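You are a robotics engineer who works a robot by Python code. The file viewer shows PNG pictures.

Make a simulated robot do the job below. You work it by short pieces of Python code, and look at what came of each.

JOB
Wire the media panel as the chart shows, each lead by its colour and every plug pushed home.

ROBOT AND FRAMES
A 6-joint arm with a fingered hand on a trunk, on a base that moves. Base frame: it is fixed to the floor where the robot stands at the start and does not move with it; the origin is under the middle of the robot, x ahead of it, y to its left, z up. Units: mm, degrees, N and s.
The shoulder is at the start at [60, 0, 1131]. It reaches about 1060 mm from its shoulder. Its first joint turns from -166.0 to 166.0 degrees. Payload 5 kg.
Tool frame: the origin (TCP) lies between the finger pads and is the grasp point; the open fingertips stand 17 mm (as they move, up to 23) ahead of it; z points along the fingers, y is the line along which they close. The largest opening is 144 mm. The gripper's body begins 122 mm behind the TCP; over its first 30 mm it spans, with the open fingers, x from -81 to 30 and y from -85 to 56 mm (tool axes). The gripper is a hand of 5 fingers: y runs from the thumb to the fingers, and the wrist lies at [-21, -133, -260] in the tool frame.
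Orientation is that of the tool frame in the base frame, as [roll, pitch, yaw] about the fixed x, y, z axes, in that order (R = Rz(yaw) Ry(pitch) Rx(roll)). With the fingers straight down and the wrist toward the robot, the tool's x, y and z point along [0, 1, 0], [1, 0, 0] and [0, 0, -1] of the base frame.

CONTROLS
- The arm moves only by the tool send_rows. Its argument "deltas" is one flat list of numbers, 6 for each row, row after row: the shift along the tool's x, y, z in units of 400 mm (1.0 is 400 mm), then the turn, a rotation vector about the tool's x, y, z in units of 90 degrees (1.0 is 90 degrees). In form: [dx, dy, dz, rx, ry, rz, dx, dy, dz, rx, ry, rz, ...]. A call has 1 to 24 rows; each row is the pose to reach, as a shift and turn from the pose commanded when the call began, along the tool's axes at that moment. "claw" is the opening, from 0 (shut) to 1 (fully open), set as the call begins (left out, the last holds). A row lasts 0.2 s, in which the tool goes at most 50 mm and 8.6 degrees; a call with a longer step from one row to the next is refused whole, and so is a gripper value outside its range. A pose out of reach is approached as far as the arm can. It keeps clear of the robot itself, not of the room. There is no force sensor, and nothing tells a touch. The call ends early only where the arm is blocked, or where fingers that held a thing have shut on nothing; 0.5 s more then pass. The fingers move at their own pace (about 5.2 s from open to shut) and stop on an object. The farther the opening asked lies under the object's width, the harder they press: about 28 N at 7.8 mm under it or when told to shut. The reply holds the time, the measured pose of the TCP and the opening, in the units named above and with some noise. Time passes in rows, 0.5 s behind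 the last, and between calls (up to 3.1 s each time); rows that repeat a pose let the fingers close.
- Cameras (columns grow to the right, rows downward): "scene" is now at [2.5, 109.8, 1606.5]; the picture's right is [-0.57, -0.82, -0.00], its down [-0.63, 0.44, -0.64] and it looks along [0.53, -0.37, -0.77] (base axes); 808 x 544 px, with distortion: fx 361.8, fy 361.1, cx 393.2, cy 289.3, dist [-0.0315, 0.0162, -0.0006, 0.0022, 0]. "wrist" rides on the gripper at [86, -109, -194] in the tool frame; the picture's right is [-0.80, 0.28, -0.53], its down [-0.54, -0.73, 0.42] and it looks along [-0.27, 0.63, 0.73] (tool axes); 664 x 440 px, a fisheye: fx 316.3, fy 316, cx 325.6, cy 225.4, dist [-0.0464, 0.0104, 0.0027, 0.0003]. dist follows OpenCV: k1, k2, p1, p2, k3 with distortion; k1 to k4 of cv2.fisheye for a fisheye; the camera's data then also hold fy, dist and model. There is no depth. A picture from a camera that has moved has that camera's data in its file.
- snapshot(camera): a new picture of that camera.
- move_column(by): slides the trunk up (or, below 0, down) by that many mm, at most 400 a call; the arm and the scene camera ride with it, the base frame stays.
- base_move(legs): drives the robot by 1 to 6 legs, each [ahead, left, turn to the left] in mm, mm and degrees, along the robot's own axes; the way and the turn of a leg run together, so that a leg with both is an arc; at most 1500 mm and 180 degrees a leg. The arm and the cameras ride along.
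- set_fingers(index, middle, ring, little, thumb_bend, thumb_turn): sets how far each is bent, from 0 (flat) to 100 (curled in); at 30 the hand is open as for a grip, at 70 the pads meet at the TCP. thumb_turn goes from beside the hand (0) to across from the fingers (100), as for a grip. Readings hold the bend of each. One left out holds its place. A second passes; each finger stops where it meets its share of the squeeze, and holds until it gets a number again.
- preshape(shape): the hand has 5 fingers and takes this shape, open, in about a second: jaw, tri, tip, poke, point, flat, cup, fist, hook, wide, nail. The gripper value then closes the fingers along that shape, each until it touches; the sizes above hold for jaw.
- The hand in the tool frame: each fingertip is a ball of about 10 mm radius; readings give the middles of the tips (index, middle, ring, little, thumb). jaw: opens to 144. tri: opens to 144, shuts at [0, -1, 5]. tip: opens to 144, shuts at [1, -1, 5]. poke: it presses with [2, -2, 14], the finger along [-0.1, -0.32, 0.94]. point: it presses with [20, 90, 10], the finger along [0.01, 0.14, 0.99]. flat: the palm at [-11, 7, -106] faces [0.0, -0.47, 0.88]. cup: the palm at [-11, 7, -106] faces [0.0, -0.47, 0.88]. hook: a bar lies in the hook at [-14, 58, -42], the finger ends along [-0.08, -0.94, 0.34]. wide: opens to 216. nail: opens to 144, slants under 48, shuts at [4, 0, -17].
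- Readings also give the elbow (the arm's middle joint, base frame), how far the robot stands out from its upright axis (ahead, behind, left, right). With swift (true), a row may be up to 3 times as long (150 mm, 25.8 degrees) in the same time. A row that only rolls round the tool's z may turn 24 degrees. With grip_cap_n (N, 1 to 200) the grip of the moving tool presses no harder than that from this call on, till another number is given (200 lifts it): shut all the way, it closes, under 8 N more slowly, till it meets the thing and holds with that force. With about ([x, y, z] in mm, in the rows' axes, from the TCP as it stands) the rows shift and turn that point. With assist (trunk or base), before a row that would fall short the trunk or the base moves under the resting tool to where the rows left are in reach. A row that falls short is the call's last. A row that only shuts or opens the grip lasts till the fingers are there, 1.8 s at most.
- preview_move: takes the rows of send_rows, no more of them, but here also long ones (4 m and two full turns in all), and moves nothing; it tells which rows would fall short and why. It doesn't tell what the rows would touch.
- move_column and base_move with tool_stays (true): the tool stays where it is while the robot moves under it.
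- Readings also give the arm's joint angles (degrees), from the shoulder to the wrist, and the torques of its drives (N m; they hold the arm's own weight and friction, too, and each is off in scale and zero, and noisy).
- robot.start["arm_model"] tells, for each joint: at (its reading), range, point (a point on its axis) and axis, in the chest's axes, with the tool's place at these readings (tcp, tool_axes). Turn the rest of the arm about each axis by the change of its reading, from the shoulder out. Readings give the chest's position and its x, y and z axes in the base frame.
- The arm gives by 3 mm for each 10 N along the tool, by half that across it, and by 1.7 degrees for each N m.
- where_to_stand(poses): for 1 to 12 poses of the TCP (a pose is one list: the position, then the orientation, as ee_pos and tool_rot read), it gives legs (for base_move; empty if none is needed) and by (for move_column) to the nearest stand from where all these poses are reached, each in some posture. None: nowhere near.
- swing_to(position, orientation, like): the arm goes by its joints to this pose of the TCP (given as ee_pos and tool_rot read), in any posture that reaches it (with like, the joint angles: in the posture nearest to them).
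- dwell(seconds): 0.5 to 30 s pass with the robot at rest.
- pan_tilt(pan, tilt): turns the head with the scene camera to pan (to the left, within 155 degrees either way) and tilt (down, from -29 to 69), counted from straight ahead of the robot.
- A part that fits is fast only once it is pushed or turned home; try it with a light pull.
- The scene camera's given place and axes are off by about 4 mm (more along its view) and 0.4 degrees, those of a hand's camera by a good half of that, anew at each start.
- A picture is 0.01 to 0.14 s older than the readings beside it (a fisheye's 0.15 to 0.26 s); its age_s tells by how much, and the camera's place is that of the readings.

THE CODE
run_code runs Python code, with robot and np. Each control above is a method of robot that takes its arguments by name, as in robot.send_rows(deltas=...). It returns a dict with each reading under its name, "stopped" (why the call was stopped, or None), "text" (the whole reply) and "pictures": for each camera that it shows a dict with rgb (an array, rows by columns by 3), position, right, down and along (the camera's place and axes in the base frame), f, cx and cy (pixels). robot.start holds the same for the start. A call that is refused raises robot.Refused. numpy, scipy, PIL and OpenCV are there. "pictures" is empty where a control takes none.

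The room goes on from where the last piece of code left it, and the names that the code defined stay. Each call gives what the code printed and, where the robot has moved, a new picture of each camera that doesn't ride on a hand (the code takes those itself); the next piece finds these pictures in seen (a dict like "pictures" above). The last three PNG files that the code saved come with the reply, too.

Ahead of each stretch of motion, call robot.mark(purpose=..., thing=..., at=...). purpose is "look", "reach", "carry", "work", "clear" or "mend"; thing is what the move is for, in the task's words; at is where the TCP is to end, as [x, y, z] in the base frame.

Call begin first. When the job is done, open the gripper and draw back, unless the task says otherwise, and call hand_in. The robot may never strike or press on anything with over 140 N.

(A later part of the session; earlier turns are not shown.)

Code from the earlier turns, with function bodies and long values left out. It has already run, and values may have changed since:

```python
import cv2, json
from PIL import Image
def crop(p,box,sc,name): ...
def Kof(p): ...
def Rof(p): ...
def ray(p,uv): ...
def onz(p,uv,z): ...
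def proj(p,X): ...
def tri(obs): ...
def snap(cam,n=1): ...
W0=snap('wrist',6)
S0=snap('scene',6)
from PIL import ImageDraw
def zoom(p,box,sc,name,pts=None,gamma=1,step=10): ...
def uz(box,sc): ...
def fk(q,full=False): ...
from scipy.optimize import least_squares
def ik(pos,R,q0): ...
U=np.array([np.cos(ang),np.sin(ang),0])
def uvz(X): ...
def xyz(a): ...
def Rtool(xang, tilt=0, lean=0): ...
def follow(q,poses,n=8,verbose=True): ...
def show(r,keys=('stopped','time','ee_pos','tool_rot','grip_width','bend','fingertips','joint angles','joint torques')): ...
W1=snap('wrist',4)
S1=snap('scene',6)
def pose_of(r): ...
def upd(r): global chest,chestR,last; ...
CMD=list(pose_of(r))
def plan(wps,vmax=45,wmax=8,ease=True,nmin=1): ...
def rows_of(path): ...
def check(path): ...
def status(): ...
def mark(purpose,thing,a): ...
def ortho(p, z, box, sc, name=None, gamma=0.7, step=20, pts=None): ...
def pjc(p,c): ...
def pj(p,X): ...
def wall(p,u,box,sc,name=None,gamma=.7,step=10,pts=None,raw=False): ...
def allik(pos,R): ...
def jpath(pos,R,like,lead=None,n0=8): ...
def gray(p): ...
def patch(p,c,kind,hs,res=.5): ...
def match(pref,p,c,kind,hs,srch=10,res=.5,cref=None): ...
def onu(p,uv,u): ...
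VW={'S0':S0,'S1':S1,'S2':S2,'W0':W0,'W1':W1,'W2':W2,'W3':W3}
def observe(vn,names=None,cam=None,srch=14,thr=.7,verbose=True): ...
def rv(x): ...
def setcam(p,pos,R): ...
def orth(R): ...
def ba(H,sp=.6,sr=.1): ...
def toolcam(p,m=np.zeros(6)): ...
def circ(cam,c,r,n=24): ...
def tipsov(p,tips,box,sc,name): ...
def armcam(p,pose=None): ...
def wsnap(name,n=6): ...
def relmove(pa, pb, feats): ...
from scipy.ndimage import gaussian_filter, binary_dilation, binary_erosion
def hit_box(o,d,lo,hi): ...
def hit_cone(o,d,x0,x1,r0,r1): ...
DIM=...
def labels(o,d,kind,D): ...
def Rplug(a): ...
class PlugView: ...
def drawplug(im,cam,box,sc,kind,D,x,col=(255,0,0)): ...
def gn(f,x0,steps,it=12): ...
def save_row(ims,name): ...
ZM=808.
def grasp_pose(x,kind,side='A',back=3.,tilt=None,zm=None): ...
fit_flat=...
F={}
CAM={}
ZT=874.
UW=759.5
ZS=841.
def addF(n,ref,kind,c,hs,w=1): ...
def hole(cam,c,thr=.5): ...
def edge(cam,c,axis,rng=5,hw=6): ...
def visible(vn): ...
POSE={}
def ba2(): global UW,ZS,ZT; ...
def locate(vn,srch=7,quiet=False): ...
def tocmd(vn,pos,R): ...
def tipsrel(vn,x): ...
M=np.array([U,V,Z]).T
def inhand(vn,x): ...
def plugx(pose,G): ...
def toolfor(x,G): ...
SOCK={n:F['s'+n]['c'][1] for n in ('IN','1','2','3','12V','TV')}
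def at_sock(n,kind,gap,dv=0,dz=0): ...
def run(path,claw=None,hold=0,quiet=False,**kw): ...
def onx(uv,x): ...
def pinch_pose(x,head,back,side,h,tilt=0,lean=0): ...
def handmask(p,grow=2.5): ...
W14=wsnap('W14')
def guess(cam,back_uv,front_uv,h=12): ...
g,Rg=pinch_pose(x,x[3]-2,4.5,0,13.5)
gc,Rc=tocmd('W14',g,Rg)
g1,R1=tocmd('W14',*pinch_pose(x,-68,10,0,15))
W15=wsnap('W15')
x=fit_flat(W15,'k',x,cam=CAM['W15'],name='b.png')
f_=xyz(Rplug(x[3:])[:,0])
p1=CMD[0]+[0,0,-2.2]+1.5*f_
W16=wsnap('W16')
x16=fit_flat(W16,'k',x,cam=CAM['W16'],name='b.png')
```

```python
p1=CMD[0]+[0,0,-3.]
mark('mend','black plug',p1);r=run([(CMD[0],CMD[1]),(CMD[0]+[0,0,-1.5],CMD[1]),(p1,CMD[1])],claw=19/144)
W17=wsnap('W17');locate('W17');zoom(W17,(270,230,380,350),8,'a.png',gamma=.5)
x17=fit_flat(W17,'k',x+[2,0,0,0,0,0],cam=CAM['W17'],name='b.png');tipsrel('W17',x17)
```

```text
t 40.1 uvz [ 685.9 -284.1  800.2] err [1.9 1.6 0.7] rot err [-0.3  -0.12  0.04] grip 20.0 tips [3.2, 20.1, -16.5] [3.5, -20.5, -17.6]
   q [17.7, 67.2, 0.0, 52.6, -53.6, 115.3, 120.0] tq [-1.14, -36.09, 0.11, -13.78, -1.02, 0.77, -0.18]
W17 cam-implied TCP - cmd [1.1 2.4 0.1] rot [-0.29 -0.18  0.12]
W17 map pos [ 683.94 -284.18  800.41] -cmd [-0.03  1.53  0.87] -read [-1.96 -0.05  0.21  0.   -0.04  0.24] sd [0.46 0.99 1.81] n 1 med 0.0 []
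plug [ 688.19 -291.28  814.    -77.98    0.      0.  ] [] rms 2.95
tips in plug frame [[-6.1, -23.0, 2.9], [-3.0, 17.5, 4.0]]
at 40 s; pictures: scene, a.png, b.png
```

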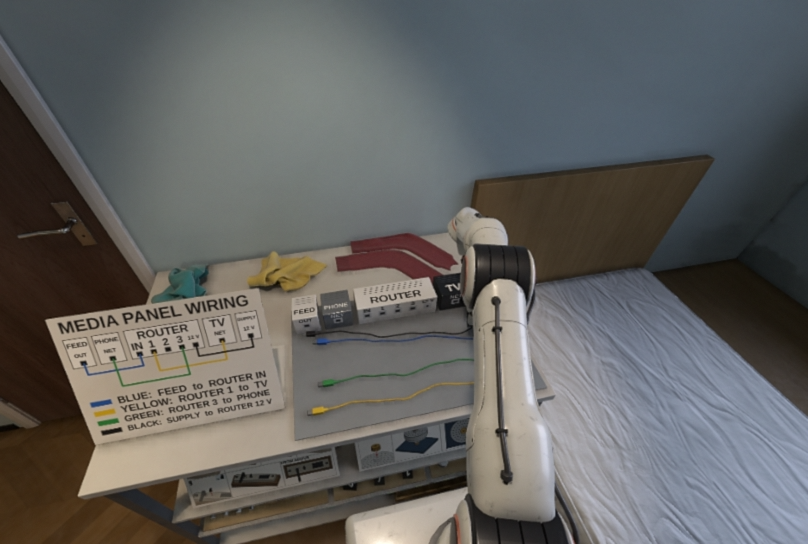

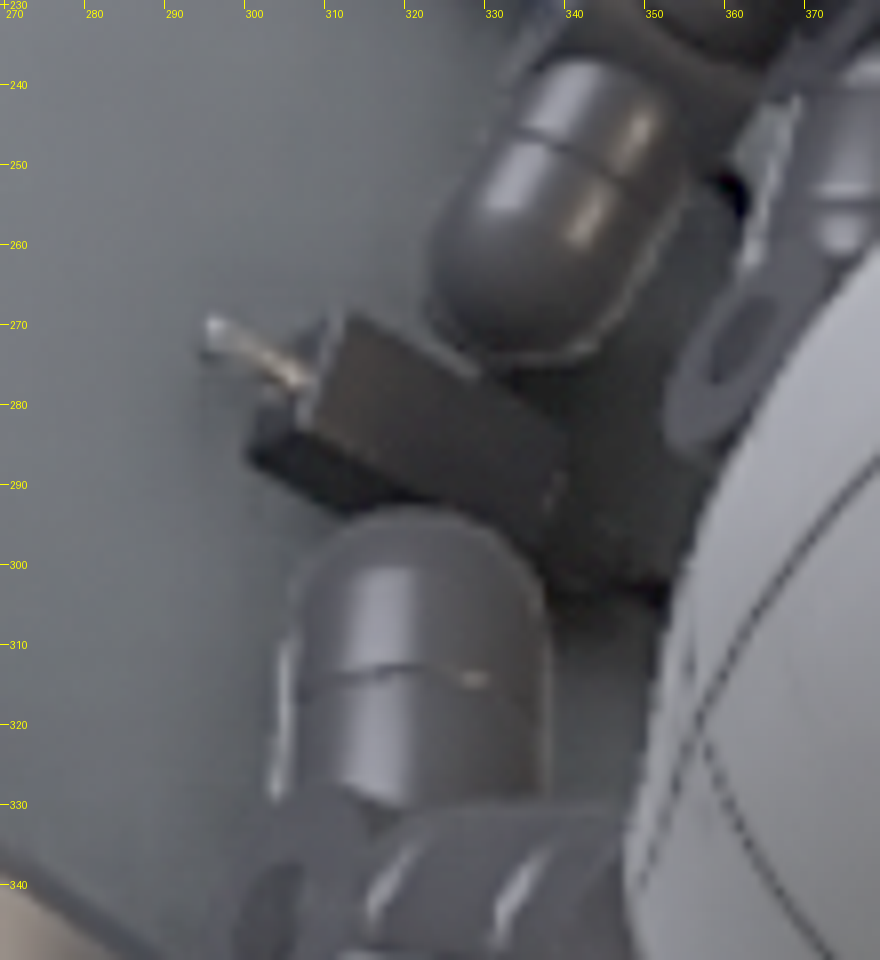

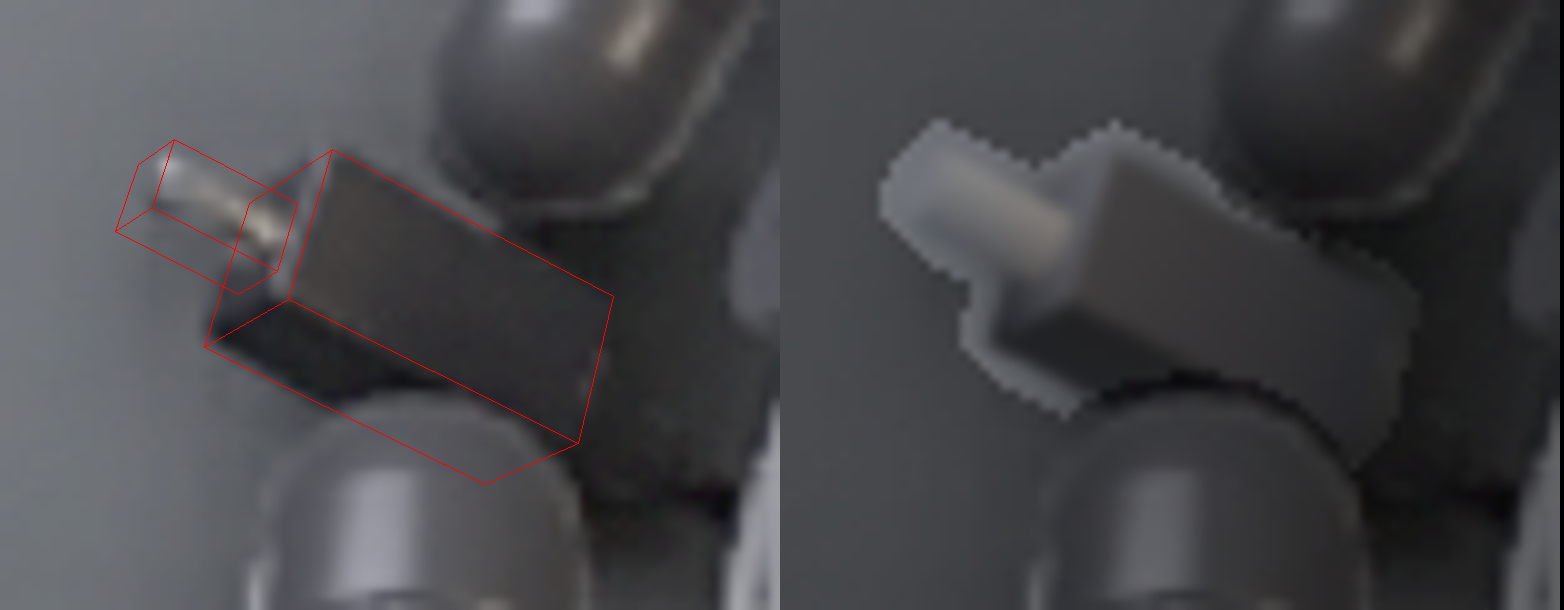

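```python
mark('reach','black plug',CMD[0]);r=run([(CMD[0],CMD[1])],claw=0,grip_cap_n=5,hold=1)
W18=wsnap('W18');locate('W18');zoom(W18,(270,230,380,350),8,'a.png',gamma=.5)
x18=fit_flat(W18,'k',x17,cam=CAM['W18'],name='b.png');tipsrel('W18',x18)
```

```text
t 41.6 uvz [ 685.  -284.4  799.7] err [1.1 1.3 0.2] rot err [-0.3  -0.12  0.04] grip 11.1 tips [4.6, 15.0, -16.0] [3.8, -17.6, -17.4]
   q [17.7, 67.3, 0.0, 52.5, -53.6, 115.3, 119.9] tq [-1.36, -36.79, 0.11, -13.64, -0.86, 1.06, -0.12]
W18 cam-implied TCP - cmd [ 1.4  0.7 -0.6] rot [-0.31 -0.18  0.16]
W18 map pos [ 684.1  -284.57  799.77] -cmd [0.13 1.15 0.22] -read [-0.94 -0.14  0.07  0.   -0.02  0.24] sd [0.46 0.99 1.8 ] n 1 med 0.0 []
plug [ 686.42 -291.73  814.    -75.48    0.      0.  ] [] rms 3.4
tips in plug frame [[-4.7, -15.9, 1.8], [-1.9, 16.6, 3.2]]
at 42 s; pictures: scene, a.png, b.png
```

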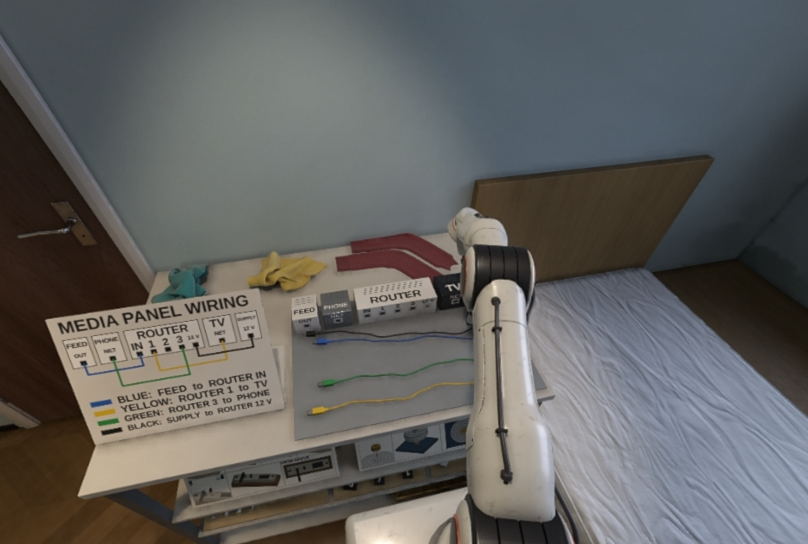

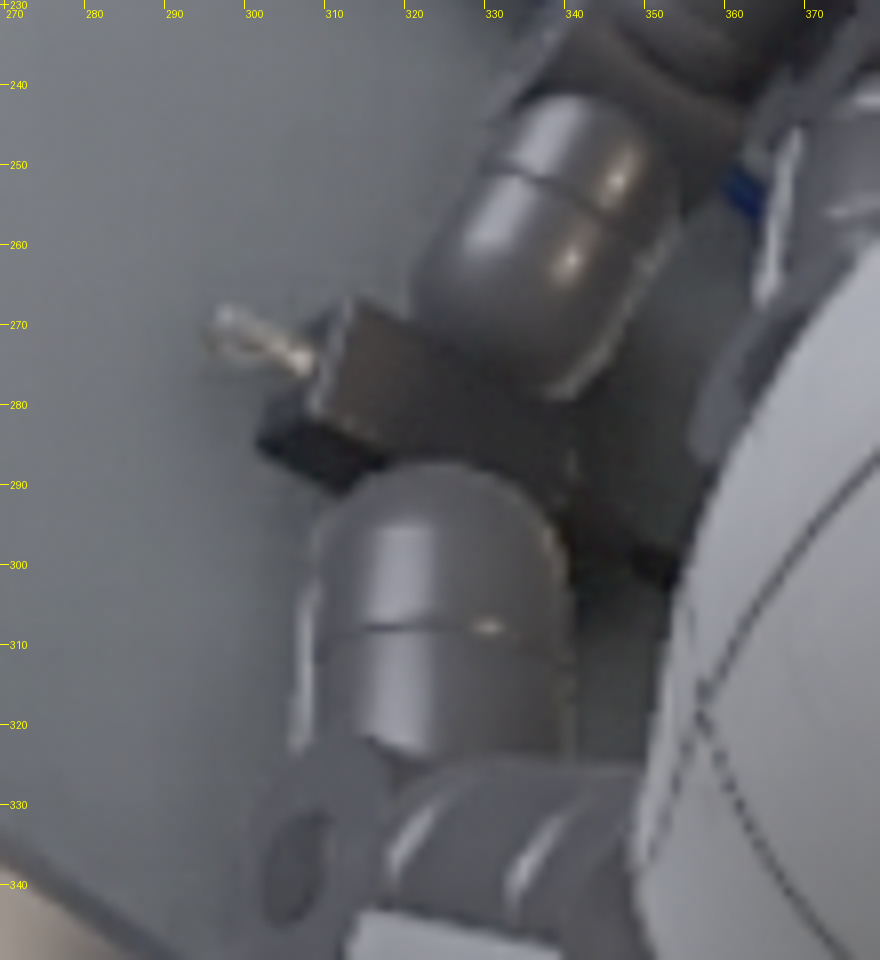

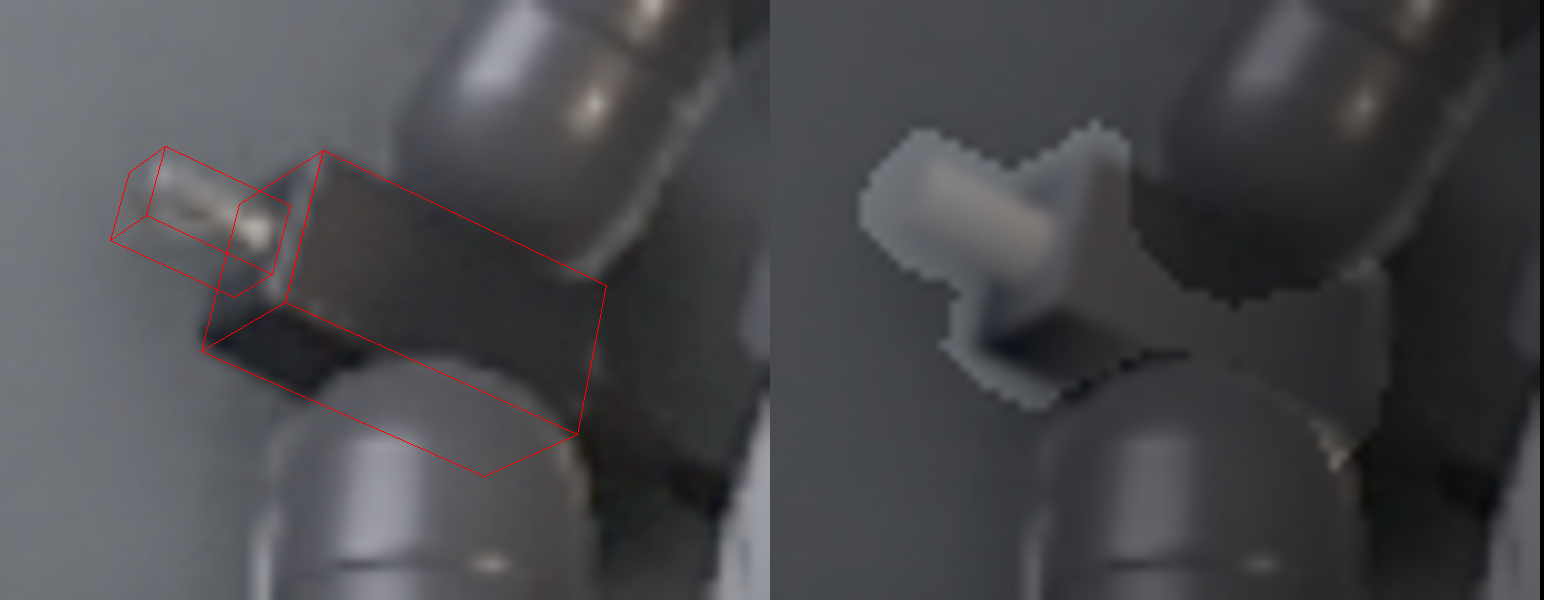

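```python
p1=CMD[0]+[0,0,30]-4*U;mark('carry','black plug to SUPPLY 12 V',p1)
r=run(plan([(p1,CMD[1])],vmax=8,ease=False))
W19=wsnap('W19',10);locate('W19');zoom(W19,(270,230,380,350),8,'a.png',gamma=.5);crop(W19,(0,0,664,440),2,'b.png')
```

```text
t 42.9 uvz [ 681.2 -284.3  829. ] err [ 1.2  1.4 -0.5] rot err [-0.25  0.29 -0.06] grip 10.8 tips [4.6, 15.0, -16.0] [3.9, -15.9, -17.7]
   q [17.8, 63.9, 0.0, 54.5, -55.1, 117.8, 118.0] tq [-1.27, -37.96, 0.21, -14.73, -1.13, 1.15, -0.11]
W19 cam-implied TCP - cmd [ 1.   0.2 -0.4] rot [-0.16  0.19  0.2 ]
W19 map pos [ 679.6  -284.5   829.85] -cmd [-0.37  1.22  0.3 ] -read [-1.58 -0.21  0.85  0.01 -0.04  0.29] sd [0.22 0.52 0.9 ] n 2 med 0.02 []
at 43 s; pictures: scene, a.png, b.png
```

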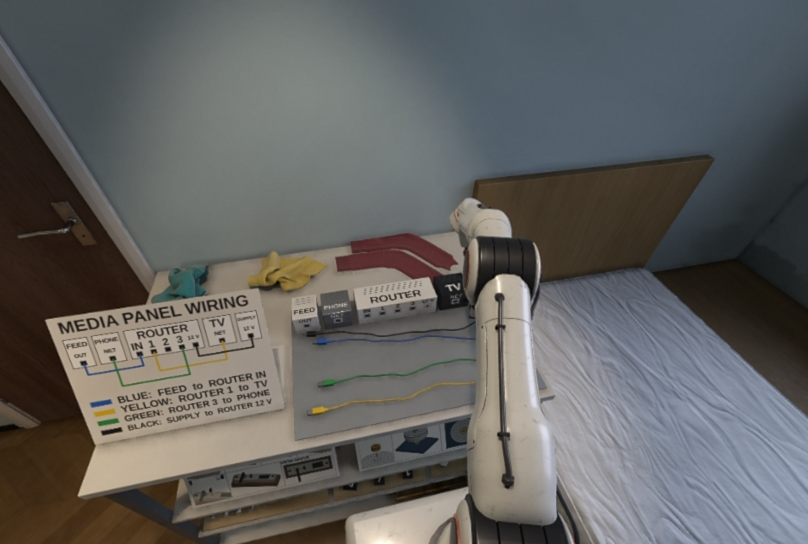

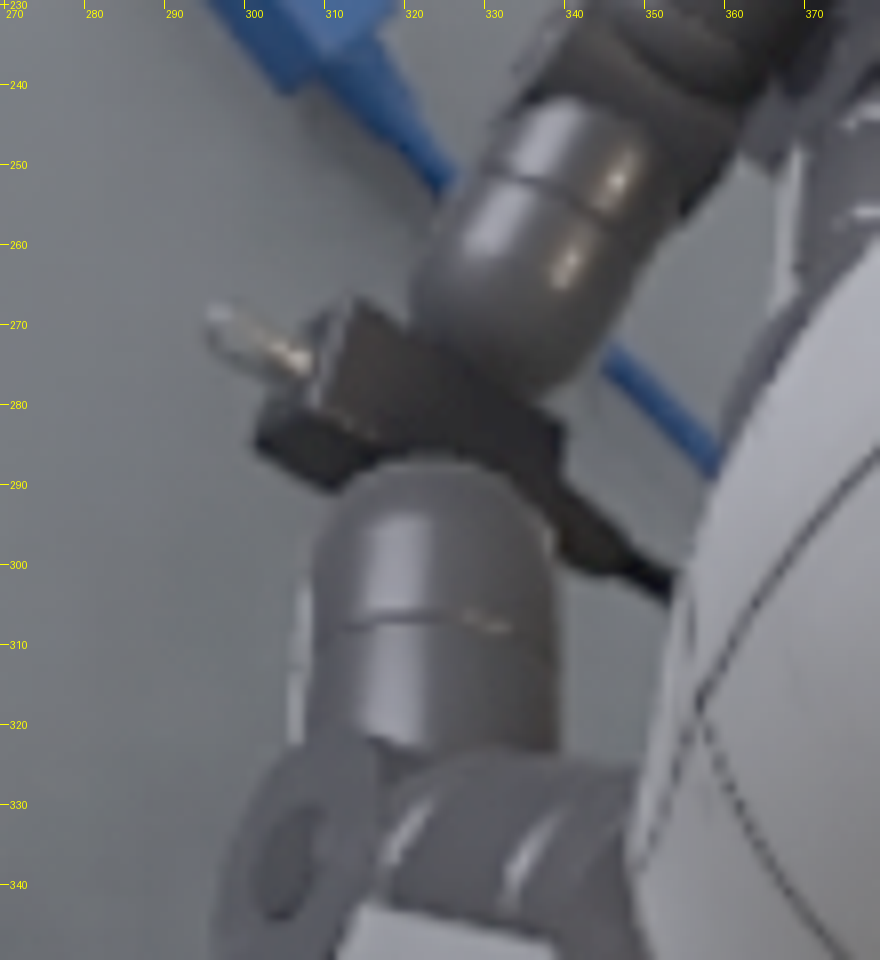

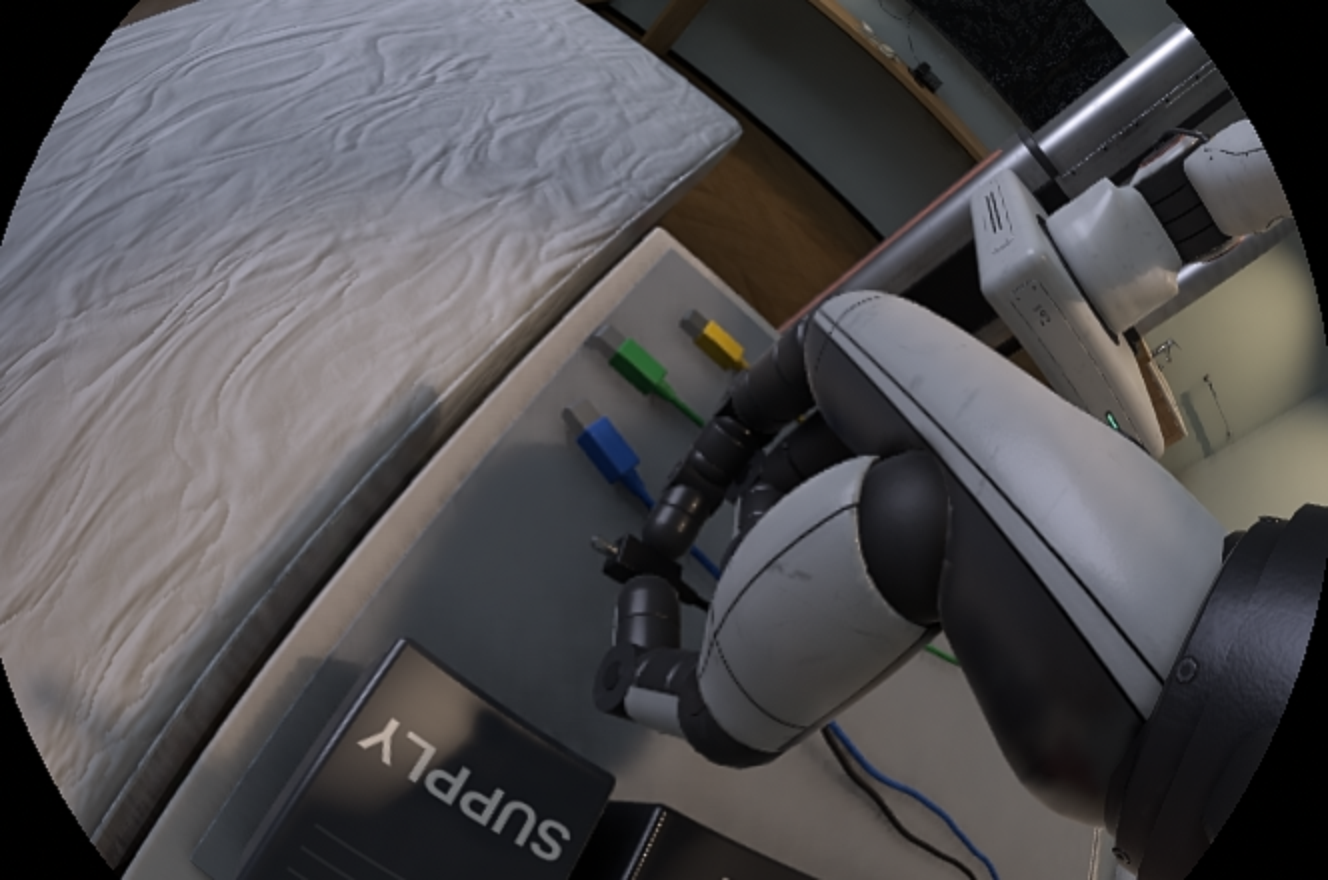

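```python
R0T=Rtool(0)
def hand_cam(p): return armcam(p,(np.zeros(3),R0T))
def G_of(h): return R0T.T@xyz(h[:3]),R0T.T@M@Rplug(h[3:])
def h_of(G): return plugx((np.zeros(3),R0T),G)
def prep(pv,kind,x,D):
    pv.raw=pv.img.copy();pv.img=np.sqrt(pv.img*64)
    return pv
def nosemask(cam,x,D):
    R=Rplug(x[3:]);im=Image.new('L',(664,440));pts_=np.r_[circ(cam,xyz(x[:3]+R[:,0]*(D['L']/2+1.5)),2.9),circ(cam,xyz(x[:3]+R[:,0]*(D['L']/2+D['nl'])),4.5)]
    ImageDraw.Draw(im).polygon([tuple(q) for q in cv2.convexHull(pts_.astype(np.float32))[:,0]],fill=1);return np.array(im)>0
def fit6(p,kind,x0,sig,cam=None,name='b.png',init=None,coarse=True,wt=14,quiet=False,extra=None,xm=None):
    # sig: prior sd of [u,v,z,yaw,pitch,roll] about x0
    cam=cam or hand_cam(p);D=DIM[kind];x0=np.array(x0,float);x=x0.copy() if init is None else np.array(init,float);sig=np.array(sig,float);free=sig>0
    for rep in range(0 if coarse else 1,3):
        m=handmask(p,1.8)|(nosemask(cam,x,D) if kind=='k' else False)
        if xm is not None: m=m|xm
        pv=prep(PlugView(cam,kind,D,x,m,band=5 if rep==0 else 3,sig=1.3 if rep==0 else .7),kind,x,D)
        def un(y): z=x0.copy();z[free]=y;return z
        f=lambda y:np.r_[pv.res(un(y),D),wt*(y-x0[free])/sig[free],wt*np.array(extra(un(y))) if extra else []]
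        y,r_,sd=gn(f,x[free],np.array([.2,.2,.3,.8,1,1])[free]*(1.6 if rep==0 else 1),it=15);x=un(y)
    if not quiet: print('fit',x,'sd',sd*wt/r_.std(),'rms',r_.std().round(2))
    if name: save_row([pv.pic(x,D,10,gamma=.8)],name)
    return x
h18=h_of(inhand('W18',x18));print(h18)
h0=np.array([8,1,12.85,2,0,0.])
h18=fit6(W18,'k',h0,[5,5,0,10,0,0],name='a.png')
h19=fit6(W19,'k',h0,[5,5,0,10,0,0]);h19b=fit6(W19,'k',h19,[5,5,5,10,10,10])
for vn in('W13','W14'): 
    g=np.array(ortho(CAM[vn],ZT,(808,838,-350,-275),8,gamma=1,step=1000)).mean(2);pr=(g-gaussian_filter(g,(14,0)));pr=(pr*pr.mean(1,keepdims=True)).mean(0);v=-275-(np.arange(len(pr))+.5)/8
    pr=pr/np.polyval(np.polyfit(v[(v<-292)&(v>-334)],pr[(v<-292)&(v>-334)],1),v);i=np.nonzero((pr>.5)&(v<-283)&(v>-342))[0];print(vn,v[i[0]],v[i[-1]],(v[i[0]]+v[i[-1]])/2)
for vn in('W4','W6'): 
    g=np.array(ortho(CAM[vn],ZT,(808,838,-265,-175),8,gamma=1,step=1000)).mean(2);pr=(g-gaussian_filter(g,(14,0)));pr=(pr*pr.mean(1,keepdims=True)).mean(0);v=-175-(np.arange(len(pr))+.5)/8
    pr=pr/np.polyval(np.polyfit(v[(v<-192)&(v>-248)],pr[(v<-192)&(v>-248)],1),v);i=np.nonzero((pr>.5)&(v<-181)&(v>-259))[0];print(vn,v[i[0]],v[i[-1]],(v[i[0]]+v[i[-1]])/2)
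def farpose(p):
    OB=[];X=[];d=np.zeros(6);P_=lambda d:setcam(p,p['position']+xyz(d[:3]),rv(xyz(d[3:]))@orth(Rof(p)))
    for s_ in(14,4):
        OB=[];X=[]
        for n,f in F.items():
            if f['ref']!='W2' and n not in('E','R2','tT','tV','rB'): continue
            uv,sc,off=match(CAM['W2'],P_(d),f['c'],f['kind'],f['hs'],s_)
            if uv is not None and sc>.65: OB.append(uv);X.append(xyz(f['c']))
        d=least_squares(lambda d:np.r_[((pj(P_(d),X)-OB)/.2).ravel(),d[:3]/8,d[3:]/.5],d,loss='soft_l1').x
    print(d,len(X));return P_(d)
FC=[farpose(p) for p in (W0,W1,S0,S1)]
Image.fromarray(np.concatenate([np.array(wall(c,UW,(800,880,-360,270),2.2,step=20,pts=[(0,-312.7,ZS)])) for c in FC])).save('c.png')
```

```text
[ 7.49  1.29 14.19  6.38 -0.3   0.01]
fit [ 7.21 -0.43 12.85  8.21  0.    0.  ] sd [0.19 0.17 0.87] rms 2.86
fit [ 7.38  1.64 12.85  0.03  0.    0.  ] sd [0.12 0.13 0.66] rms 2.47
fit [ 7.5   1.66 12.99  0.91  2.15  1.59] sd [0.46 0.61 0.97 0.95 1.27 1.88] rms 2.43
W13 -286.5625 -339.4375 -313.0
W14 -286.4375 -339.1875 -312.8125
W4 -185.4375 -253.6875 -219.5625
W6 -185.5625 -253.8125 -219.6875
[ 1.1  -1.67 -0.67 -0.01  0.04  0.27] 13
[ 0.41 -1.14 -0.75  0.01  0.07  0.26] 13
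[ 2.35 -2.68 -0.13  0.05  0.04 -0.31] 14
[ 3.53 -3.9  -0.66  0.12  0.07 -0.29] 14
at 43 s; pictures: a.png, b.png, c.png
```

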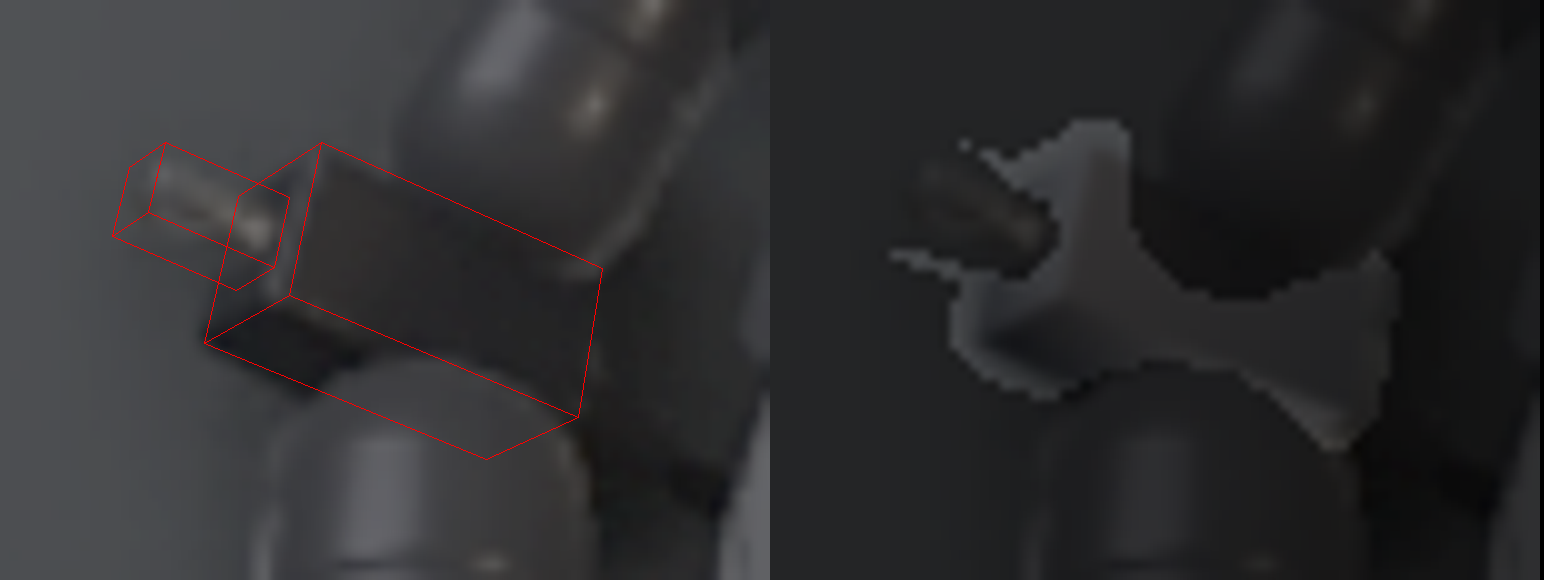

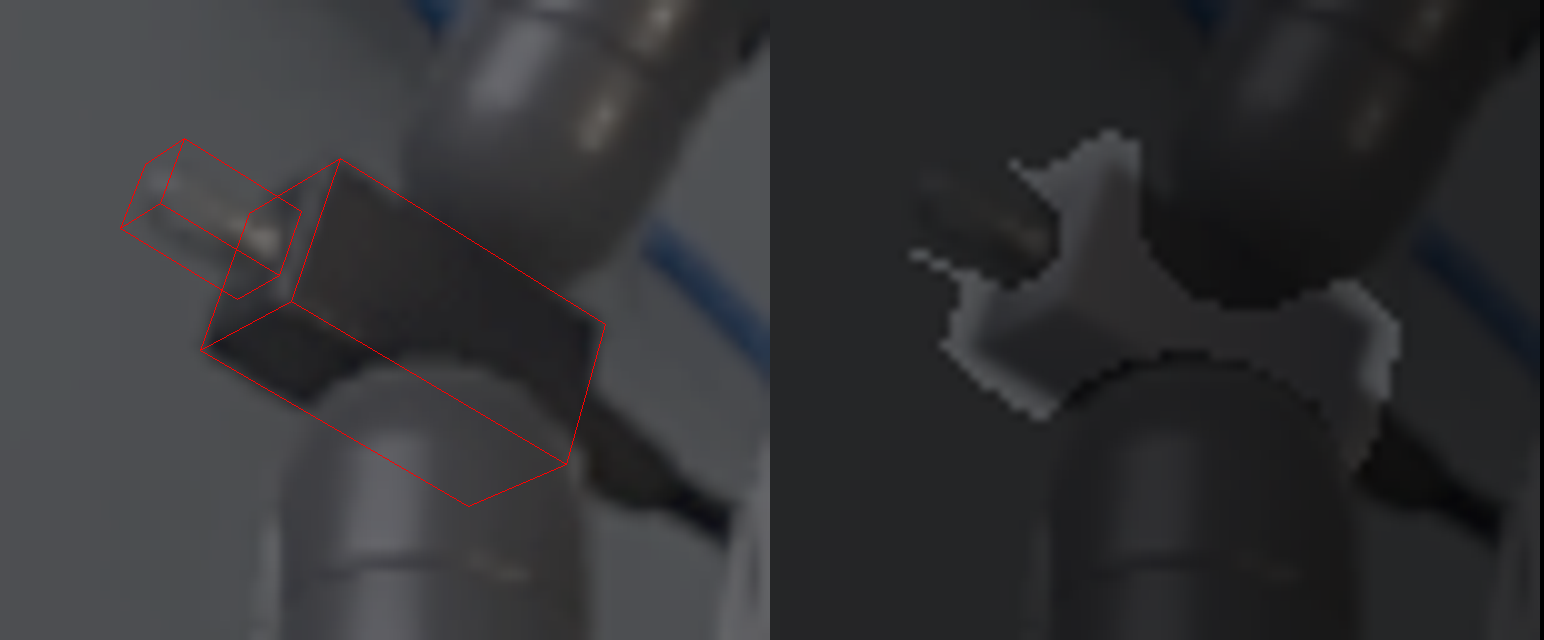

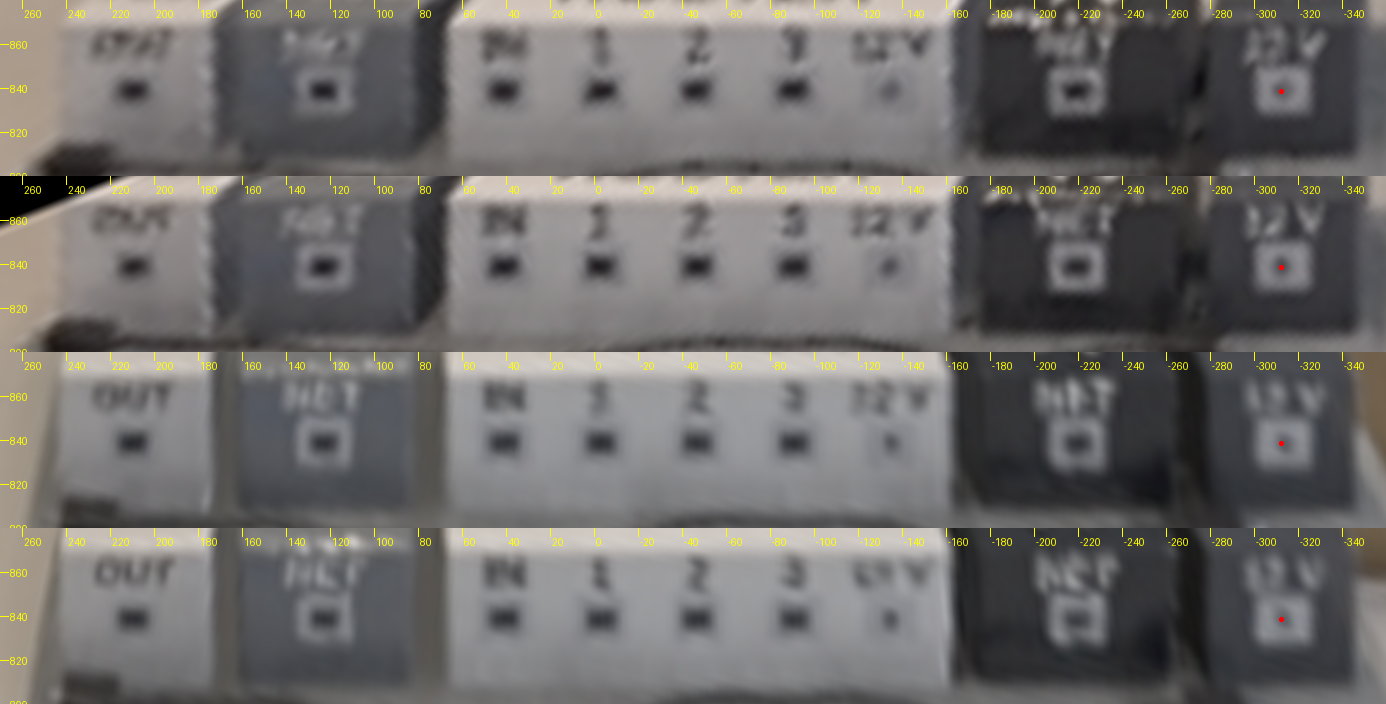

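```python
SOCK.update(SUP=-313.0,FEED=209.5,PHONE=122.7)
h=np.array([7.4,1.64,12.9,.3,.5,0]);G=G_of(h)
tp,tR=tocmd('W19',*toolfor(at_sock('SUP','k',18),G));mp,mR=toolfor(np.array([692,-305,ZS+4,-38,0,0]),G)
path=plan([(mp,mR),(tp,tR)],vmax=12,wmax=7)
if check(path)<1:
    mark('carry','black plug to SUPPLY 12 V',tp);r=run(path,claw=0,grip_cap_n=12)
    W20=wsnap('W20',10);locate('W20');crop(W20,(0,0,664,440),2,'a.png')
    h20=fit6(W20,'k',h,[3,3,1,8,5,4]);print(plugx(POSE['W20'],G_of(h20)))
```

```text
rows 14 end q [ 16.  44.   0.  93. -67.  55.  98.] err 0.0 max dq 5.3 min q6 55
t 46.2 uvz [ 711.  -314.4  824.8] err [-1.3  1.5 -0.5] rot err [ 0.02  0.09 -0.17] grip 9.3 tips [4.8, 13.7, -15.6] [3.1, -16.4, -18.3]
   q [15.4, 44.3, 0.0, 91.9, -66.7, 55.3, 97.9] tq [-1.36, -34.06, -0.03, -14.71, -1.8, 0.43, -0.06]
W20 cam-implied TCP - cmd [ 1.5  3.2 -0.3] rot [0.14 0.37 0.12]
W20 map pos [ 711.81 -314.18  823.52] -cmd [-0.54  1.64 -1.81] -read [ 0.78  0.17 -1.28  0.55 -0.01  0.48] sd [0.09 0.27 0.24] n 8 med 0.05 []
fit [ 7.75  1.6  12.97  1.69  0.32  1.47] sd [0.24 0.34 0.53 0.91 1.22 1.82] rms 3.19
[ 719.74 -312.8   836.4     1.47   -0.45    2.34]
at 46 s; pictures: scene, a.png, b.png
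```

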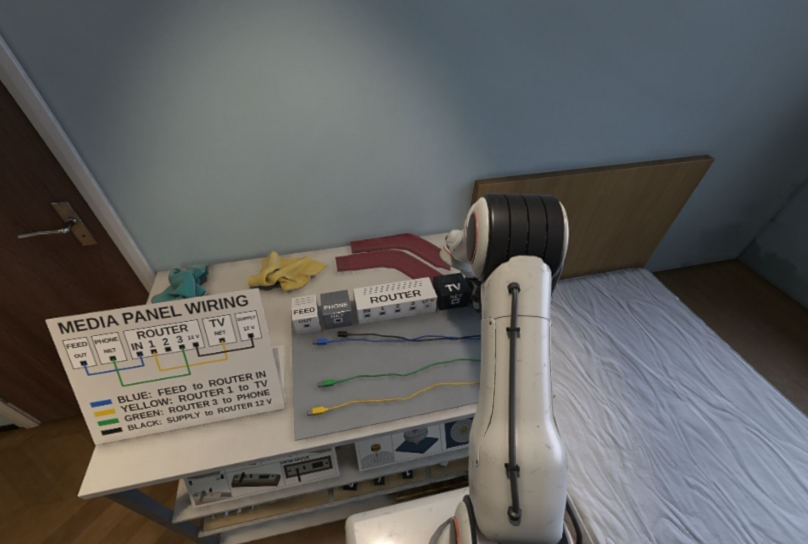

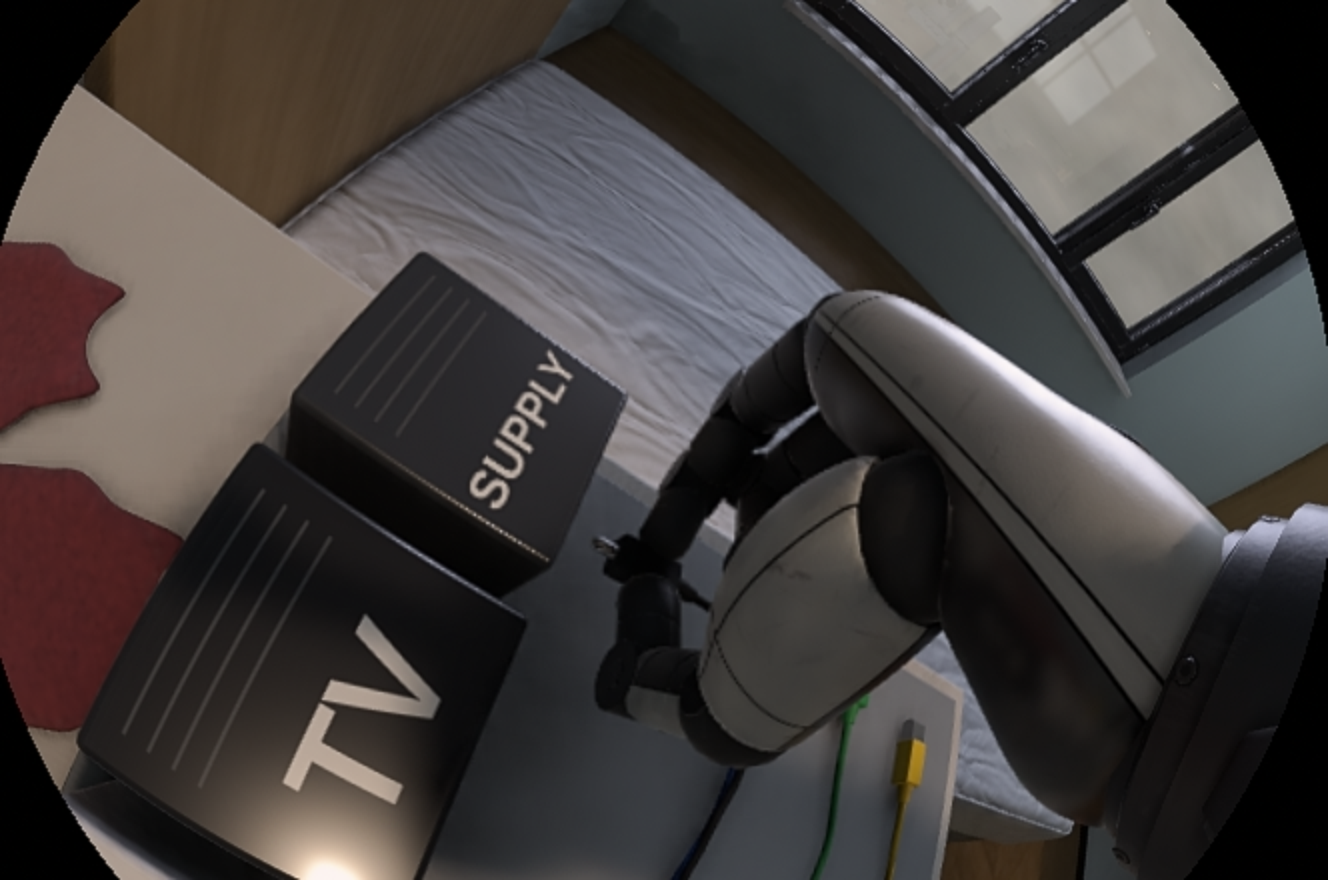

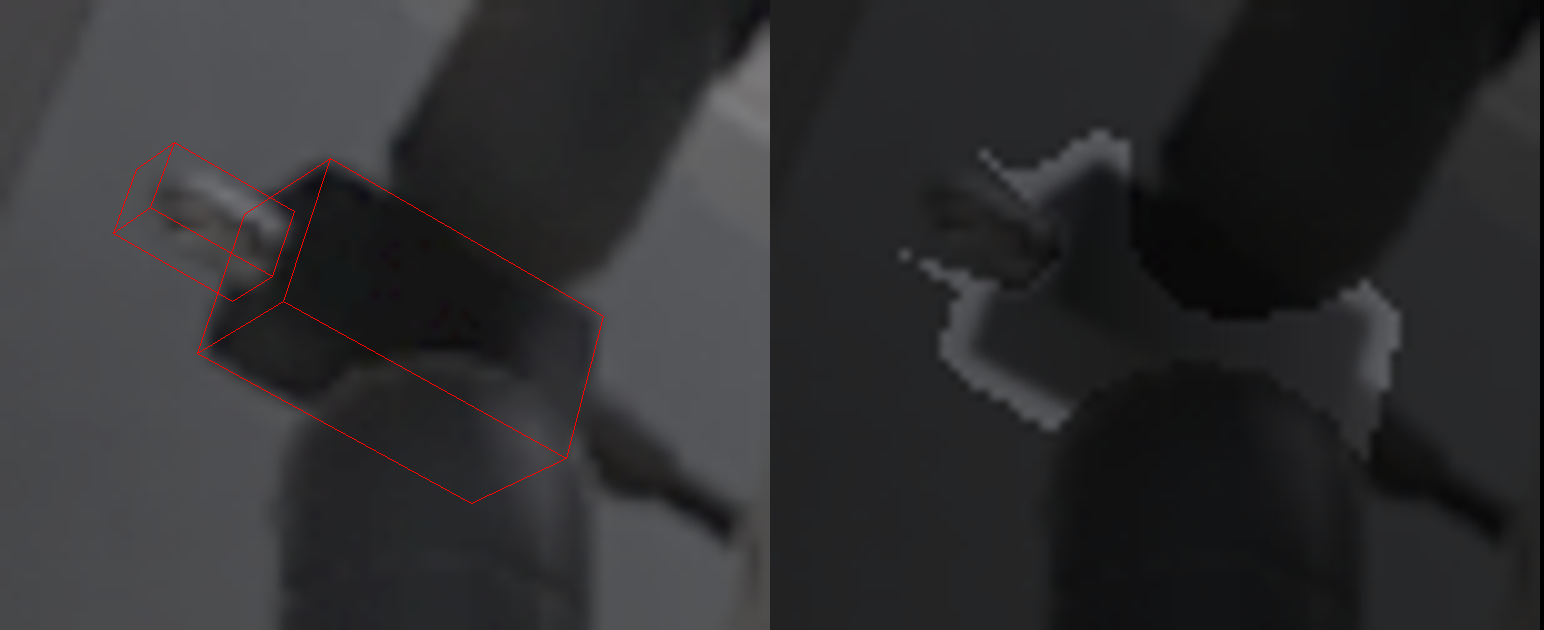

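```python
NV=['W2','W3','W4','W5','W6','W7','W13','W14','W20'];ba2()
def ventc(vn,v0,v1):
    g=np.array(ortho(CAM[vn],ZT,(808,838,v0-8,v1+8),8,gamma=1,step=1000)).mean(2);pr=(g-gaussian_filter(g,(14,0)));pr=(pr*pr.mean(1,keepdims=True)).mean(0);v=v1+8-(np.arange(len(pr))+.5)/8
    s=(v>v0+5)&(v<v1-5);pr=pr/np.polyval(np.polyfit(v[s],pr[s],1),v);i=np.nonzero((pr>.5)&(v<v1+4)&(v>v0-4))[0];return (v[i[0]]+v[i[-1]])/2
print([ventc(v,-339,-286) for v in('W13','W14','W20')],[ventc(v,-254,-185) for v in('W4','W6','W20')],F['sTV']['c'])
def nose(x,kind): D=DIM[kind];return x[:3]+Rplug(x[3:])[:,0]*(D['L']/2+D['nl'])
def report(vn,h,kind,sock):
    x=plugx(POSE[vn],G_of(h));n=nose(x,kind);print('  nose: depth %.2f dv %.2f dz %.2f'%(n[0]-UW,n[1]-SOCK[sock],n[2]-ZS),'ang',x[3:]);return x
h=np.array([7.7,1.6,13.0,1.4,.3,1.]);G=G_of(h);report('W20',h,'k','SUP')
tp,tR=tocmd('W20',*toolfor(at_sock('SUP','k',3)+[0,0,0,0,0,1.5],G))
mark('carry','black plug to SUPPLY 12 V',tp);r=run(plan([(tp,tR)],vmax=6))
W21=wsnap('W21');locate('W21');report('W21',h,'k','SUP');zoom(W21,(270,230,380,350),8,'a.png',gamma=.45)
```

```text
cost 23.4 337 ZT,ZS 871.35 838.5 [0.33 0.27]
W2 map - reading [-1.66  0.3  -2.14 -0.19  0.17  0.2 ] n 16 rms 0.09 []
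W3 map - reading [ 1.11  0.46 -2.68 -0.13 -0.1   0.07] n 15 rms 0.08 []
W4 map - reading [ 0.48 -0.77 -1.05 -0.04 -0.05  0.18] n 13 rms 0.11 []
W5 map - reading [ 0.45 -0.78  0.85 -0.21 -0.15  0.17] n 13 rms 0.09 []
W6 map - reading [ 0.84  0.25 -0.04  0.04 -0.19  0.64] n 13 rms 0.13 []
W7 map - reading [0.58 0.39 0.9  0.02 0.04 0.23] n 5 rms 0.17 [('sB', [0.5, 0.2])]
W13 map - reading [-0.38  1.25  2.93  0.   -0.3  -0.12] n 4 rms 0.03 []
W14 map - reading [-0.74 -1.02  0.66  0.01  0.2   0.33] n 5 rms 0.03 []
W20 map - reading [ 0.81 -0.1  -1.07  0.32 -0.04  0.48] n 8 rms 0.06 []
[np.float64(-313.375), np.float64(-313.0625), np.float64(-313.4375)] [np.float64(-219.625), np.float64(-219.75), np.float64(-219.75)] [ 759.5 -219.9  838.5]
  nose: depth -17.78 dv 0.44 dz -2.04 ang [ 1.18 -0.45  1.64]
t 47.0 uvz [ 728.  -314.1  824.9] err [ 0.8  1.6 -2.2] rot err [-0.06 -0.15  0.01] grip 9.3 tips [4.8, 13.7, -15.6] [3.1, -16.4, -18.3]
   q [15.0, 46.1, 0.0, 88.7, -66.2, 56.8, 97.7] tq [-1.14, -33.84, 0.1, -14.9, -1.75, 0.48, -0.08]
W21 cam-implied TCP - cmd [ 2.7  2.1 -2.8] rot [ 0.07 -0.07  0.26]
W21 map pos [ 724.24 -314.14  824.32] -cmd [-2.96  1.53 -2.82] -read [-3.74 -0.08 -0.58  0.31 -0.1   0.46] sd [0.08 0.25 0.22] n 7 med 0.04 []
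  nose: depth -5.53 dv 0.26 dz -1.06 ang [0.16 0.3  1.41]
at 47 s; pictures: scene, a.png
```

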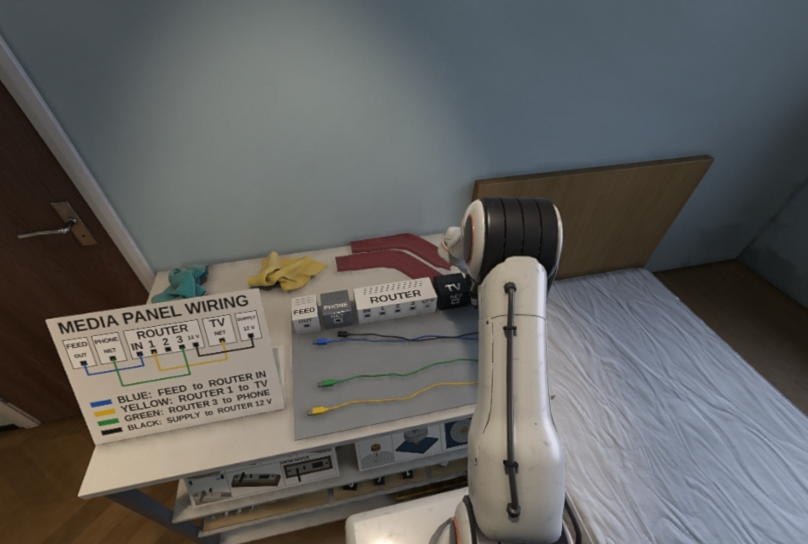

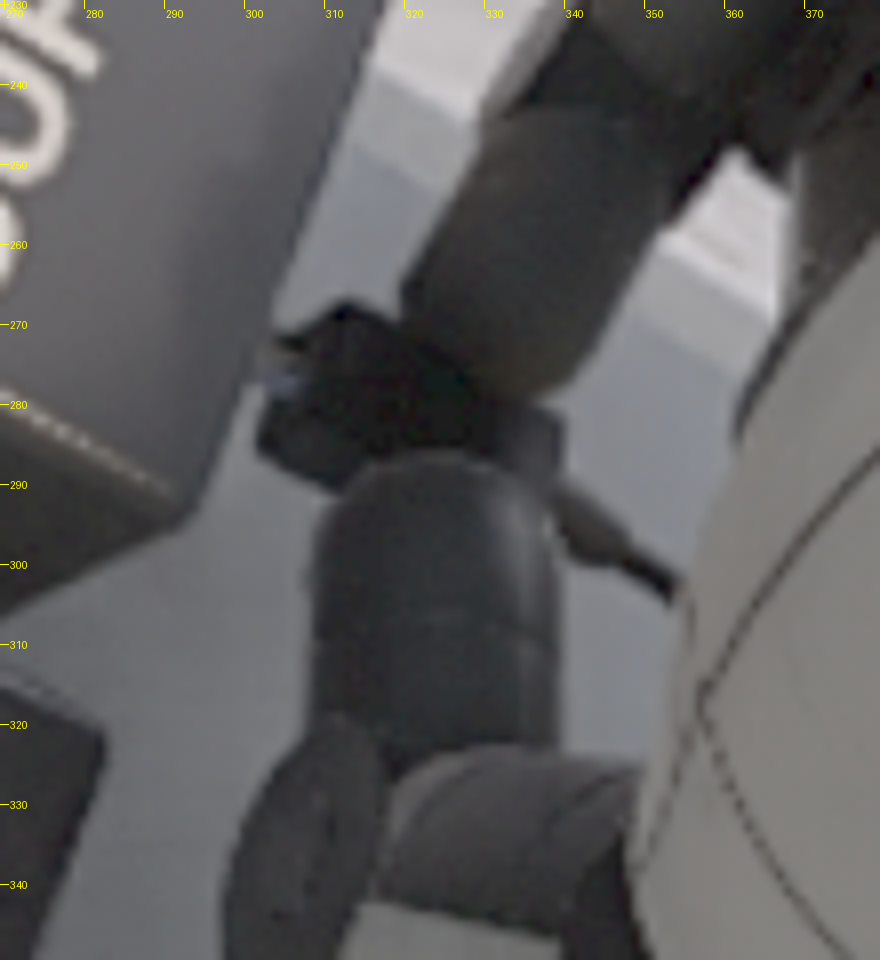

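```python
SOCK['SUP']=-313.4
for i in range(2):
    W21=wsnap('W21',3);locate('W21');report('W21',h,'k','SUP')
```

```text
W21 cam-implied TCP - cmd [ 2.7  2.1 -2.8] rot [ 0.07 -0.07  0.26]
W21 map pos [ 724.24 -314.12  824.32] -cmd [-2.96  1.54 -2.81] -read [-3.74 -0.06 -0.58  0.32 -0.1   0.46] sd [0.08 0.25 0.22] n 7 med 0.04 []
  nose: depth -5.53 dv 0.68 dz -1.06 ang [0.16 0.3  1.42]
W21 cam-implied TCP - cmd [ 2.7  2.1 -2.8] rot [ 0.07 -0.07  0.26]
W21 map pos [ 724.24 -314.14  824.31] -cmd [-2.96  1.53 -2.82] -read [-3.73 -0.08 -0.59  0.3  -0.1   0.46] sd [0.08 0.25 0.22] n 7 med 0.04 []
  nose: depth -5.53 dv 0.66 dz -1.06 ang [0.16 0.3  1.4 ]
at 47 s; pictures: none, as the robot has not moved
```

```python
NW=[21]
def look(h,kind,sock,n=3,fit=False,sig=(3,3,.7,8,4,3),name='b.png'):
    NW[0]+=1;vn='W%d'%NW[0];wsnap(vn,n);locate(vn)
    if fit: h=fit6(VW[vn],kind,h,sig,name=name,xm=boxmask(vn))
    x=report(vn,h,kind,sock);return vn,h,x
def boxmask(vn,grow=1.5):
    im=Image.new('L',(664,440));c=CAM[vn]
    if uvz(c['position'])[0]>UW:
        v0=uvz(POSE[vn][0])[1];vs=np.linspace(v0-80,v0+110,20);Q=np.r_[[(UW-grow*.6,v,ZT) for v in vs],[(UW+50,v,ZT) for v in vs[::-1]]]
        ImageDraw.Draw(im).polygon([tuple(q) for q in pj(c,xyz(Q))],fill=1)
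    return np.array(im)>0
def step(x,kind,sock,depth,dv=0,dz=0,vmax=3,gain=1,**kw):
    n=nose(x,kind);d=np.array([UW+depth-n[0],gain*(SOCK[sock]+dv-n[1]),gain*(ZS+dz-n[2])]);print('step',d)
    return run(plan([(CMD[0]+xyz(d),CMD[1])],vmax=vmax,ease=False),**kw)
x=plugx(POSE['W21'],G_of(h))
mark('work','black plug into SUPPLY 12 V',CMD[0]+17*U);step(x,'k','SUP',-.7)
vn,_,x=look(h,'k','SUP')
```

```text
step [ 4.83 -0.66  1.06]
t 47.9 uvz [ 731.5 -315.4  827.4] err [-0.5  1.  -0.8] rot err [-0.06 -0.25  0.11] grip 9.3 tips [4.8, 13.7, -15.6] [3.1, -16.4, -18.3]
   q [15.0, 46.5, 0.0, 87.6, -65.9, 57.2, 96.9] tq [-1.39, -34.67, 0.3, -15.87, -1.98, -0.2, 0.06]
W22 cam-implied TCP - cmd [ 2.8  1.6 -1.1] rot [ 0.07 -0.13  0.29]
W22 map pos [ 731.28 -314.8   825.83] -cmd [-0.74  1.52 -2.37] -read [-0.22  0.57 -1.57  0.24 -0.17  0.21] sd [0.08 0.24 0.21] n 7 med 0.03 []
  nose: depth 1.48 dv -0.07 dz 0.54 ang [0.01 0.47 1.34]
at 48 s; pictures: scene
```

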